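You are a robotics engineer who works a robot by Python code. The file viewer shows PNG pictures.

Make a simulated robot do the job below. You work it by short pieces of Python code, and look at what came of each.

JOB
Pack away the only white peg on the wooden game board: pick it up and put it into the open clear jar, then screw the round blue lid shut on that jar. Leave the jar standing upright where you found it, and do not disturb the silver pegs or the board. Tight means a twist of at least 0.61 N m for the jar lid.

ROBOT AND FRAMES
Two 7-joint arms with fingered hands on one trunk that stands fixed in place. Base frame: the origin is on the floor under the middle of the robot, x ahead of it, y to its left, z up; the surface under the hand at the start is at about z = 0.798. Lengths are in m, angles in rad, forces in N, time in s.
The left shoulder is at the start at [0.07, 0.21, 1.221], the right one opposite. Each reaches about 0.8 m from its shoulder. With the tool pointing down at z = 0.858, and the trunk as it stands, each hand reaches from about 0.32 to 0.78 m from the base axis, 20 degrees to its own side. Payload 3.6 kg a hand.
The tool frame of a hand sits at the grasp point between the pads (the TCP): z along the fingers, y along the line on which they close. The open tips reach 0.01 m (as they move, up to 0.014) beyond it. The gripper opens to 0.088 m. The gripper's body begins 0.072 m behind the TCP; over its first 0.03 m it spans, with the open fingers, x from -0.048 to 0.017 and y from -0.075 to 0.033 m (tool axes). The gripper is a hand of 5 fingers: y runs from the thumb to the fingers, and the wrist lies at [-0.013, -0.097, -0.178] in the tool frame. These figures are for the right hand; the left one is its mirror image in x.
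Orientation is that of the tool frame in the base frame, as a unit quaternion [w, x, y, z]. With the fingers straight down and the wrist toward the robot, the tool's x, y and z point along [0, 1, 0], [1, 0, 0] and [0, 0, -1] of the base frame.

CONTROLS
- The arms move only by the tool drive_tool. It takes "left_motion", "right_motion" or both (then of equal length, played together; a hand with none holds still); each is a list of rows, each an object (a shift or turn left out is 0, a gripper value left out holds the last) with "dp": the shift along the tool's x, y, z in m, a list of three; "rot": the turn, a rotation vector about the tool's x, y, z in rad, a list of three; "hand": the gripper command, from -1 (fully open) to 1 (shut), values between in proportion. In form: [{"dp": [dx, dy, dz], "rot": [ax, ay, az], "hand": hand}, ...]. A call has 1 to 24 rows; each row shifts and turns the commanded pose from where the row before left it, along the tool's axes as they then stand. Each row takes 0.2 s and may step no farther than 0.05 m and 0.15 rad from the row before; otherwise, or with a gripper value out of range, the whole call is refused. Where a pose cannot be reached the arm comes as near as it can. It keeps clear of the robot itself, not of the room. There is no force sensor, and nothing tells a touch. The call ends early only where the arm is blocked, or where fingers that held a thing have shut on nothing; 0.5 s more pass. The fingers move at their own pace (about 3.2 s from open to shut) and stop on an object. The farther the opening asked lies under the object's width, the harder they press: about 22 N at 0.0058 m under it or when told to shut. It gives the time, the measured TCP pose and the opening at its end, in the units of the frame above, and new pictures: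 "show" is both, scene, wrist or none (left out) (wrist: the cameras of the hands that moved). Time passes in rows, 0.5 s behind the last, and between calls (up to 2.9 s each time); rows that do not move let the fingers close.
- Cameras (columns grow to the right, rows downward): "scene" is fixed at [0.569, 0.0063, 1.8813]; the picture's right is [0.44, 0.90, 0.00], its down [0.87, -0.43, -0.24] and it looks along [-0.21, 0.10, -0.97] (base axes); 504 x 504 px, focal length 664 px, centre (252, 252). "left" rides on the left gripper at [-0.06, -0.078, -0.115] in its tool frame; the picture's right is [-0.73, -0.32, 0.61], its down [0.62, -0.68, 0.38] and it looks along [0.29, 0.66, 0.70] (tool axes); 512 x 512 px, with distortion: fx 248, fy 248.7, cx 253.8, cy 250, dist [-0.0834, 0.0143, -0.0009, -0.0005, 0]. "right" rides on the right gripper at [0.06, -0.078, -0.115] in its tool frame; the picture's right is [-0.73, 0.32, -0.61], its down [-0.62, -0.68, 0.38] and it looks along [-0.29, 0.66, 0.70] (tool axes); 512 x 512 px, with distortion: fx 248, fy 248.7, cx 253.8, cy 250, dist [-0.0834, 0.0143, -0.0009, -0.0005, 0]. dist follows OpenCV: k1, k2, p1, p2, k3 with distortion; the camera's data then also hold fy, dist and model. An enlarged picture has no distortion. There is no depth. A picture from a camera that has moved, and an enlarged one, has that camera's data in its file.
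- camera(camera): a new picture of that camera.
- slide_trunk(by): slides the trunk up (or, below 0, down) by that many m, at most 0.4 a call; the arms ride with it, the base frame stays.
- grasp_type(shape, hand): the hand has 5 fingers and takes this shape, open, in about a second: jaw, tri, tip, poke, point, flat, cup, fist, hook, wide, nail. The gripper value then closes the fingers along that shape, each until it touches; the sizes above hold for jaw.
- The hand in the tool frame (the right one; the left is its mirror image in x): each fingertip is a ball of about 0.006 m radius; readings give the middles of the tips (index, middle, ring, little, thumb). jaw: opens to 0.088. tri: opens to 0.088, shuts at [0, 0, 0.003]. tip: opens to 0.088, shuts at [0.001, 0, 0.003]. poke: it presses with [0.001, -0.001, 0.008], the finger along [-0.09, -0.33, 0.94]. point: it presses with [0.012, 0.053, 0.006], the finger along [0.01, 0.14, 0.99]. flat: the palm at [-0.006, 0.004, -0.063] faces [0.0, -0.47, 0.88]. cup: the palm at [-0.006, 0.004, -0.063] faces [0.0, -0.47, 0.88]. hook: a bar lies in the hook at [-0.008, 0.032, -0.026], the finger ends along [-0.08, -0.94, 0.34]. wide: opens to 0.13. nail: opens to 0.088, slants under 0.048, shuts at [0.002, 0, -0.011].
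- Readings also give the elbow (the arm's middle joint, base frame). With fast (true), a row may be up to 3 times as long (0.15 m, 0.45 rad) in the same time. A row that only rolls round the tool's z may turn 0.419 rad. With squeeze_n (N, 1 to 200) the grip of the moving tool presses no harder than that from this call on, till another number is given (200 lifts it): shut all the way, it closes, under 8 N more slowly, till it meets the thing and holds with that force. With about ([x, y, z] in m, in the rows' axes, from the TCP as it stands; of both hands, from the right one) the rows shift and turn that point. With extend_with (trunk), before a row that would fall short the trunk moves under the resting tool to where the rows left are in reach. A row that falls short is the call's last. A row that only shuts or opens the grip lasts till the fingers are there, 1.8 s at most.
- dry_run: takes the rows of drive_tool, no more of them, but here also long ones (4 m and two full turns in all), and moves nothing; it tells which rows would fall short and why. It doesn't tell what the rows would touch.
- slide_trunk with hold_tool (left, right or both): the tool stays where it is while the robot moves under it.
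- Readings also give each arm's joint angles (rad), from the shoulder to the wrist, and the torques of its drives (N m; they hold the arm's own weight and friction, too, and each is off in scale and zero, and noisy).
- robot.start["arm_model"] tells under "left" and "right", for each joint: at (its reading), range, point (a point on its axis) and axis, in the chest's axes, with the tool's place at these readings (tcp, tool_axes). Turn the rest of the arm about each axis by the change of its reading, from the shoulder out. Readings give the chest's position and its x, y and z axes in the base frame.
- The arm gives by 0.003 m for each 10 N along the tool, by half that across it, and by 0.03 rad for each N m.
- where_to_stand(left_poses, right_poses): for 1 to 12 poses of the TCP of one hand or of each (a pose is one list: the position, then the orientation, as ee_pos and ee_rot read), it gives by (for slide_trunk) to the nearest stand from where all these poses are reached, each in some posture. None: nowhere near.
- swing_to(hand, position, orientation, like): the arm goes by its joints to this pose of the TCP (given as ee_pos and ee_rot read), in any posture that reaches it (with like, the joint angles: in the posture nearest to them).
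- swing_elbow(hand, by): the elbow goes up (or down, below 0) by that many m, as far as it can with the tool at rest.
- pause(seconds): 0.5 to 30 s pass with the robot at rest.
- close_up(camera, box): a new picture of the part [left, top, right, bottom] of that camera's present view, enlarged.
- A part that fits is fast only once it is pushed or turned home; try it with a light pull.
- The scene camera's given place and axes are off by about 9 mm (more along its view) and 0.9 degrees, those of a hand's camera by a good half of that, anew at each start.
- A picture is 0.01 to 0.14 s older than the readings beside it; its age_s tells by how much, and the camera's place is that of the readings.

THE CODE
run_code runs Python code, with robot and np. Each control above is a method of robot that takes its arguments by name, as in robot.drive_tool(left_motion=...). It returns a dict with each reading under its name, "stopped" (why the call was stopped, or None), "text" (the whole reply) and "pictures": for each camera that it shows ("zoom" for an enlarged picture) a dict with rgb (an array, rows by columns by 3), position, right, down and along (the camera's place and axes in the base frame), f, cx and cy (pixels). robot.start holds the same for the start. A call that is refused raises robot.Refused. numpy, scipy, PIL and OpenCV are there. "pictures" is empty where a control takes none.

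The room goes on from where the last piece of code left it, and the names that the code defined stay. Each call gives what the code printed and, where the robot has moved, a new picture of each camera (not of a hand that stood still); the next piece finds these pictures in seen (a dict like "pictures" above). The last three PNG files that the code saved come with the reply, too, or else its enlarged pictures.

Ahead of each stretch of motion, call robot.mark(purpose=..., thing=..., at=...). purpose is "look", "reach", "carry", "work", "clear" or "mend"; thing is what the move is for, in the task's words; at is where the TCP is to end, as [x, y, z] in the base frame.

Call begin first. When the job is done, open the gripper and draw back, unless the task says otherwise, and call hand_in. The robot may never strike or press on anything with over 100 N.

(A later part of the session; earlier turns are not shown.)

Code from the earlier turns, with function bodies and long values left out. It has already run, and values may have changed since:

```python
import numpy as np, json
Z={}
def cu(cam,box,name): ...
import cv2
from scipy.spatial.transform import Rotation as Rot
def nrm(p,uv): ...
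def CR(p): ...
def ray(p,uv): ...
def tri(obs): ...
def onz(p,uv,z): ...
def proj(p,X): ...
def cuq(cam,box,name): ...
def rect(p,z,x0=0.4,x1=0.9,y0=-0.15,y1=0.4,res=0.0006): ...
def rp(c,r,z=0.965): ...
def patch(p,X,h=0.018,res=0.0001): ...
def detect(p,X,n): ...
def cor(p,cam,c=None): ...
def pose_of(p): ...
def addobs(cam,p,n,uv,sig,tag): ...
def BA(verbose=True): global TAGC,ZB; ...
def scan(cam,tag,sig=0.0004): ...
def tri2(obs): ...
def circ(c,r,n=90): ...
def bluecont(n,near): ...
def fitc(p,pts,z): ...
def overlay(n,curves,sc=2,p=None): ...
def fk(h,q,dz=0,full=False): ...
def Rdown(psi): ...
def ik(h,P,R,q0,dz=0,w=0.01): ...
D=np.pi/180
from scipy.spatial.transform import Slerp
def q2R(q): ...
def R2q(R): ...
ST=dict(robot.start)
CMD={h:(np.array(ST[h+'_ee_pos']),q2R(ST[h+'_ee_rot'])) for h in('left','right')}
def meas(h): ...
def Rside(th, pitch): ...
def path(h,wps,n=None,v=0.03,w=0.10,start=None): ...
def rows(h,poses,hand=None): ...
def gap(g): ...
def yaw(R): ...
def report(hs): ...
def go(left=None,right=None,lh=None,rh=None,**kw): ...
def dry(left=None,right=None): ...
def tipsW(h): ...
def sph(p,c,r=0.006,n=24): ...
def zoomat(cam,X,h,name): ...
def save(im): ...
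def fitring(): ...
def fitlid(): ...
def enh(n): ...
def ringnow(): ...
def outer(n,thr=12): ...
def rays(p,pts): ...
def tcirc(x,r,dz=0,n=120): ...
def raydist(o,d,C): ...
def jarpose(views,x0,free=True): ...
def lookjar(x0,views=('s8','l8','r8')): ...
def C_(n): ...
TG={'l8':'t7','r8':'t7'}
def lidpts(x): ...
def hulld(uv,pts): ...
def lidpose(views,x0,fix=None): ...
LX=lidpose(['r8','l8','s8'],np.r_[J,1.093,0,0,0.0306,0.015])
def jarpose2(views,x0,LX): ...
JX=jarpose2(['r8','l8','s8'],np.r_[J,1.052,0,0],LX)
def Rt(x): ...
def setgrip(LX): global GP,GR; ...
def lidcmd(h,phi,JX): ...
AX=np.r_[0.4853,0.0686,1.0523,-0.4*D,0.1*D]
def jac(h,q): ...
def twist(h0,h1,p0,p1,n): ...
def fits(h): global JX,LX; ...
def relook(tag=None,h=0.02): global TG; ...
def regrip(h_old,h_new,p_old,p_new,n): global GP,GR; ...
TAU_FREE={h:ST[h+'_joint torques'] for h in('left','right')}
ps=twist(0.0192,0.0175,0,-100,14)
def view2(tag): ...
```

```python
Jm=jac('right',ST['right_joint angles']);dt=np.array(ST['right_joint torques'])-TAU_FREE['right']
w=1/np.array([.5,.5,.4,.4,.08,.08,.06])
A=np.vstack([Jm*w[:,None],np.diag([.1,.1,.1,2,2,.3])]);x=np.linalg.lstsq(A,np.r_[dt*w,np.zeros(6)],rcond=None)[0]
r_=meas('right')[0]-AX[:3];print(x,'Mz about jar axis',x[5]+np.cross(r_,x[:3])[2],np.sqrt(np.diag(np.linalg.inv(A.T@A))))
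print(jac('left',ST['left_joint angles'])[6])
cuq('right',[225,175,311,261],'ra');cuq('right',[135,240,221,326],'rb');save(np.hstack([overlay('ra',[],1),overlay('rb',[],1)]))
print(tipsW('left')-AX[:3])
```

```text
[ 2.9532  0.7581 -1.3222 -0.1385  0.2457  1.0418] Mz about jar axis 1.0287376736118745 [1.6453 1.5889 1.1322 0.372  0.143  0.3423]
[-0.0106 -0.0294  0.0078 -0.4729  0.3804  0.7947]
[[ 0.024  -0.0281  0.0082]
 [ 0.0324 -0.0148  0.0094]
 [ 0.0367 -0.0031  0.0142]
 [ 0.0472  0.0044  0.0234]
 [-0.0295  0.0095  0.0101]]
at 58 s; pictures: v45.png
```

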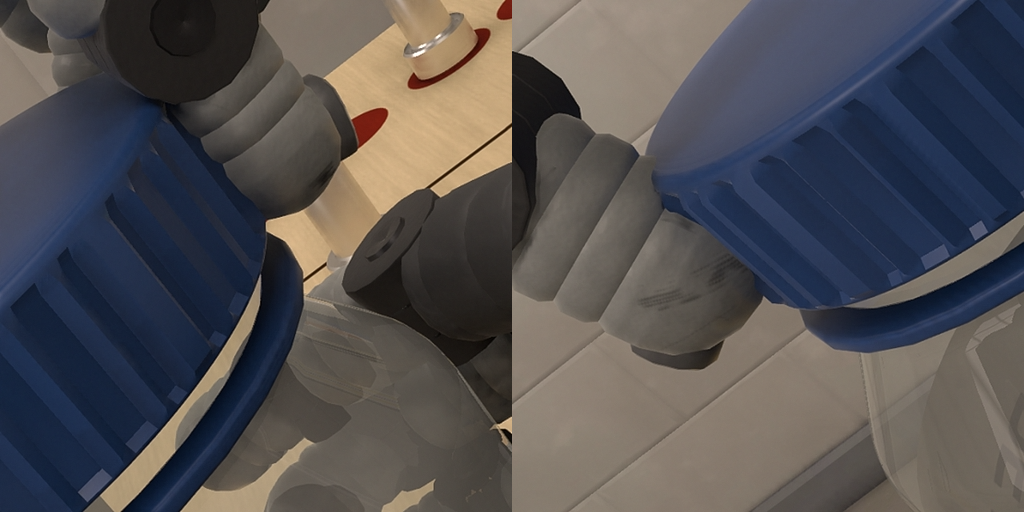

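```python
P,R=CMD['left'];PLe=np.array([0.45,0.20,1.20])
robot.mark(purpose='clear',thing='blue lid and clear jar',at=[float(a) for a in PLe])
go(left=[CMD['left']],lh=gap(0.082))
pl=path('left',[(P+[0,0,0.04],R),(PLe,R)],n=18)
Pr,Rr=CMD['right'];back=Rr[:,2].copy();back[2]=0
pr=[(Pr,Rr)]*8+path('right',[(Pr-0.05*back+[0,0,0.008],Rr),(Pr-0.15*back+[-0.04,0,0.07],Rr)],n=10)
dry(left=pl,right=pr)
go(left=pl,right=pr,lh=-1.0,rh=1-0.108/0.065)
p=zoomat('scene',np.r_[AX[:2],1.03],50,'sf');a=overlay('sf',[],1)
p=zoomat('right',np.r_[AX[:2],1.02],70,'rf');b=overlay('rf',[],1)[:504]
p=zoomat('left',np.r_[AX[:2],1.02],70,'lf');save(np.hstack([a,b,overlay('lf',[],1)[:504]]))
cuq('scene',[150,254,400,504],'sA2');cuq('scene',[304,304,504,504],'sB2')
save(np.vstack([np.hstack([Z['sA']['rgb'],Z['sA2']['rgb']]),np.hstack([Z['sB']['rgb'],Z['sB2']['rgb']])]))
```

```text
t 60.2 stopped None chest z 1.2216
left [0.4799 0.0673 1.0653] yaw -39.95 err [0.0001 0.0005 0.0001] [0.0017 0.0002 0.001 ] gap 0.079
  q [2.159, 0.681, -2.183, 2.098, 1.365, -0.654, 0.845] tau [12.09, -2.52, 5.66, -2.04, -0.25, 0.33, 0.05] elbow [0.2884, 0.3859, 1.3478]
  tips [[-0.0052, 0.0473, 0.0032], [0.0103, 0.0475, 0.0033], [0.0227, 0.0473, -0.0001], [0.0368, 0.0463, -0.0153], [-0.0005, -0.0471, 0.0015]]
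every row is in reach
left fingertips at the last pose, as now bent (base frame): [[0.483, 0.166, 1.197], [0.493, 0.177, 1.197], [0.501, 0.187, 1.2], [0.509, 0.198, 1.215], [0.414, 0.23, 1.198]]
right fingertips at the last pose, as now bent (base frame): [[0.505, -0.06, 1.094], [0.506, -0.062, 1.082], [0.508, -0.068, 1.067], [0.512, -0.08, 1.057], [0.432, -0.075, 1.087]]
t 64.3 stopped None chest z 1.2215
left [0.4521 0.2017 1.2005] yaw -39.94 err [0.0021 0.0017 0.0005] [-0.0028  0.0003  0.001 ] gap 0.0881
  q [2.438, 1.138, -2.047, 2.07, 1.904, -1.056, 0.202] tau [8.77, -5.55, 5.79, -2.95, 0.01, 0.46, -0.04] elbow [0.1803, 0.4787, 1.3307]
  tips [[-0.0052, 0.049, 0.0017], [0.0099, 0.0495, 0.0028], [0.023, 0.0498, 0.0002], [0.0354, 0.0486, -0.0159], [0.0004, -0.0497, 0.0018]]
right [ 0.4704 -0.0679  1.0877] yaw 10.09 err [-0.0005  0.0025 -0.0017] [-0.0013 -0.0073 -0.0002] gap 0.1092
  q [0.866, 1.101, -1.127, 2.066, 2.337, -0.206, 0.297] tau [8.27, 3.17, 5.23, 2.06, 0.16, 0.31, -0.08] elbow [0.1988, -0.4709, 1.1255]
  tips [[0.0062, 0.0592, -0.0038], [-0.0093, 0.0601, -0.0032], [-0.0227, 0.0609, -0.0048], [-0.0362, 0.0567, -0.0227], [0.0004, -0.0599, -0.0045]]
at 64 s; pictures: scene, right, left, v46.png, v47.png
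```

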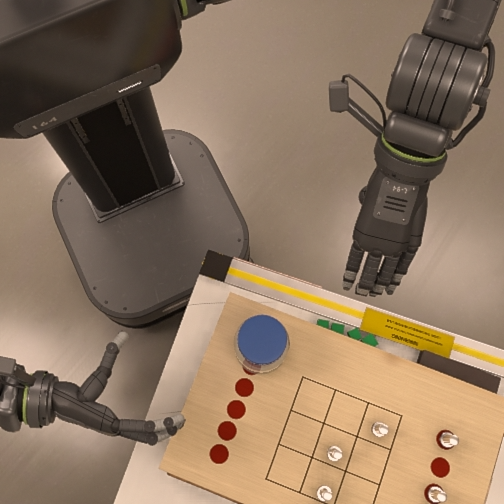

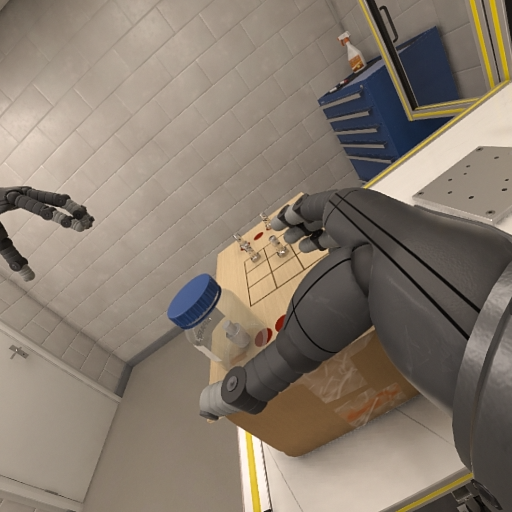

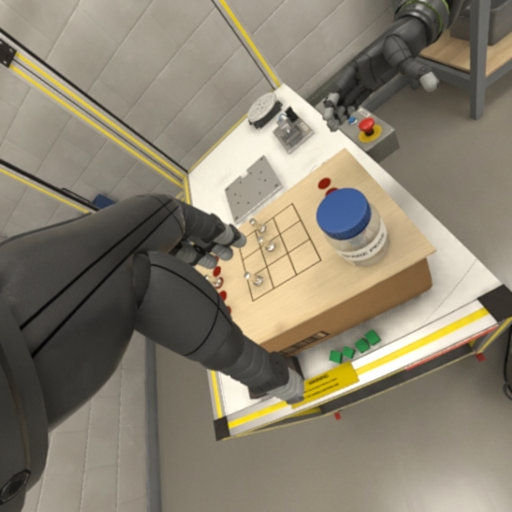

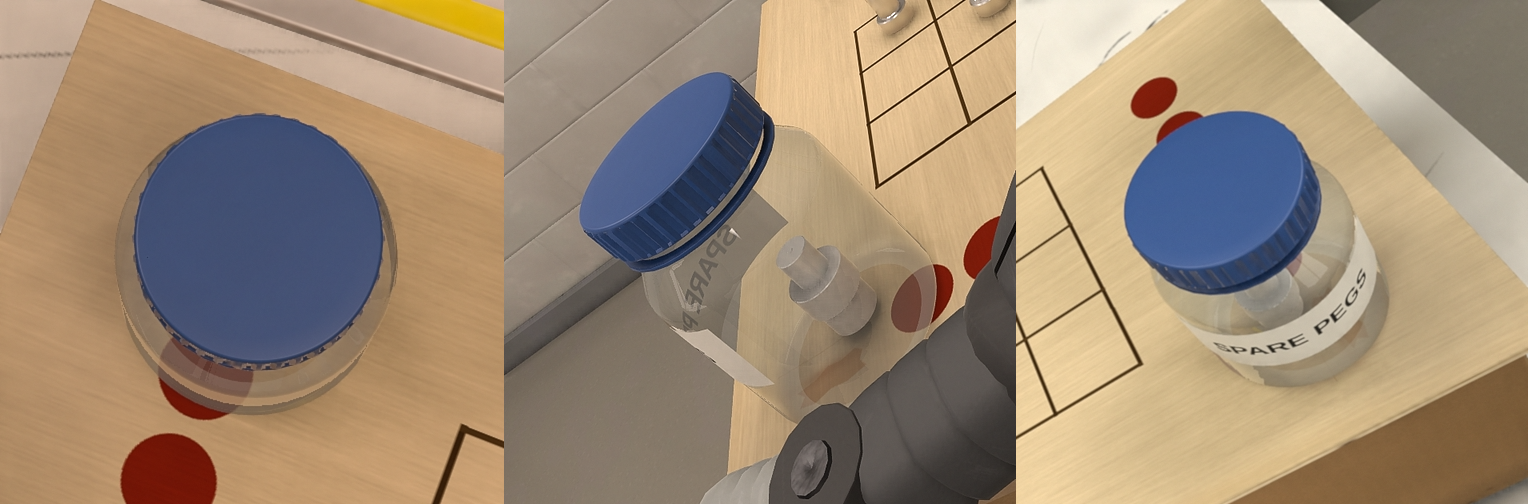

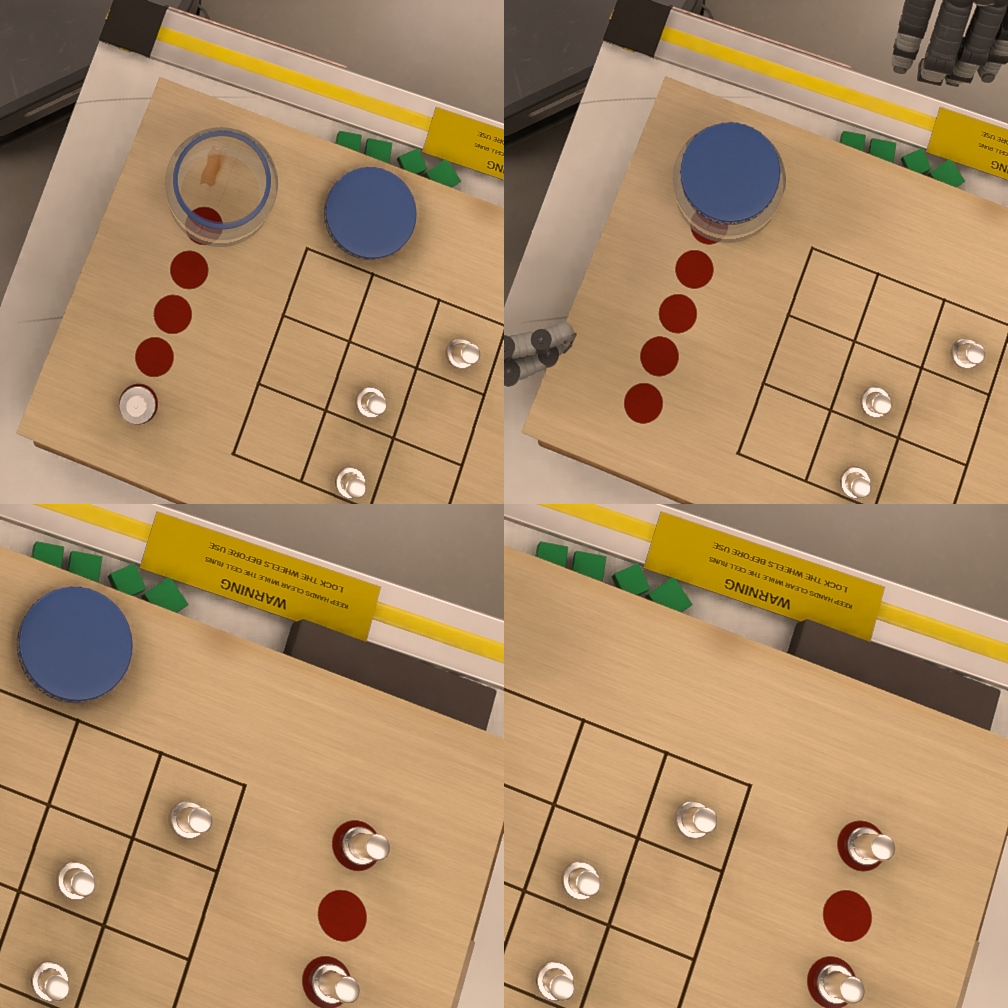

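Request:
hand_in()

```text
Handed in.
```

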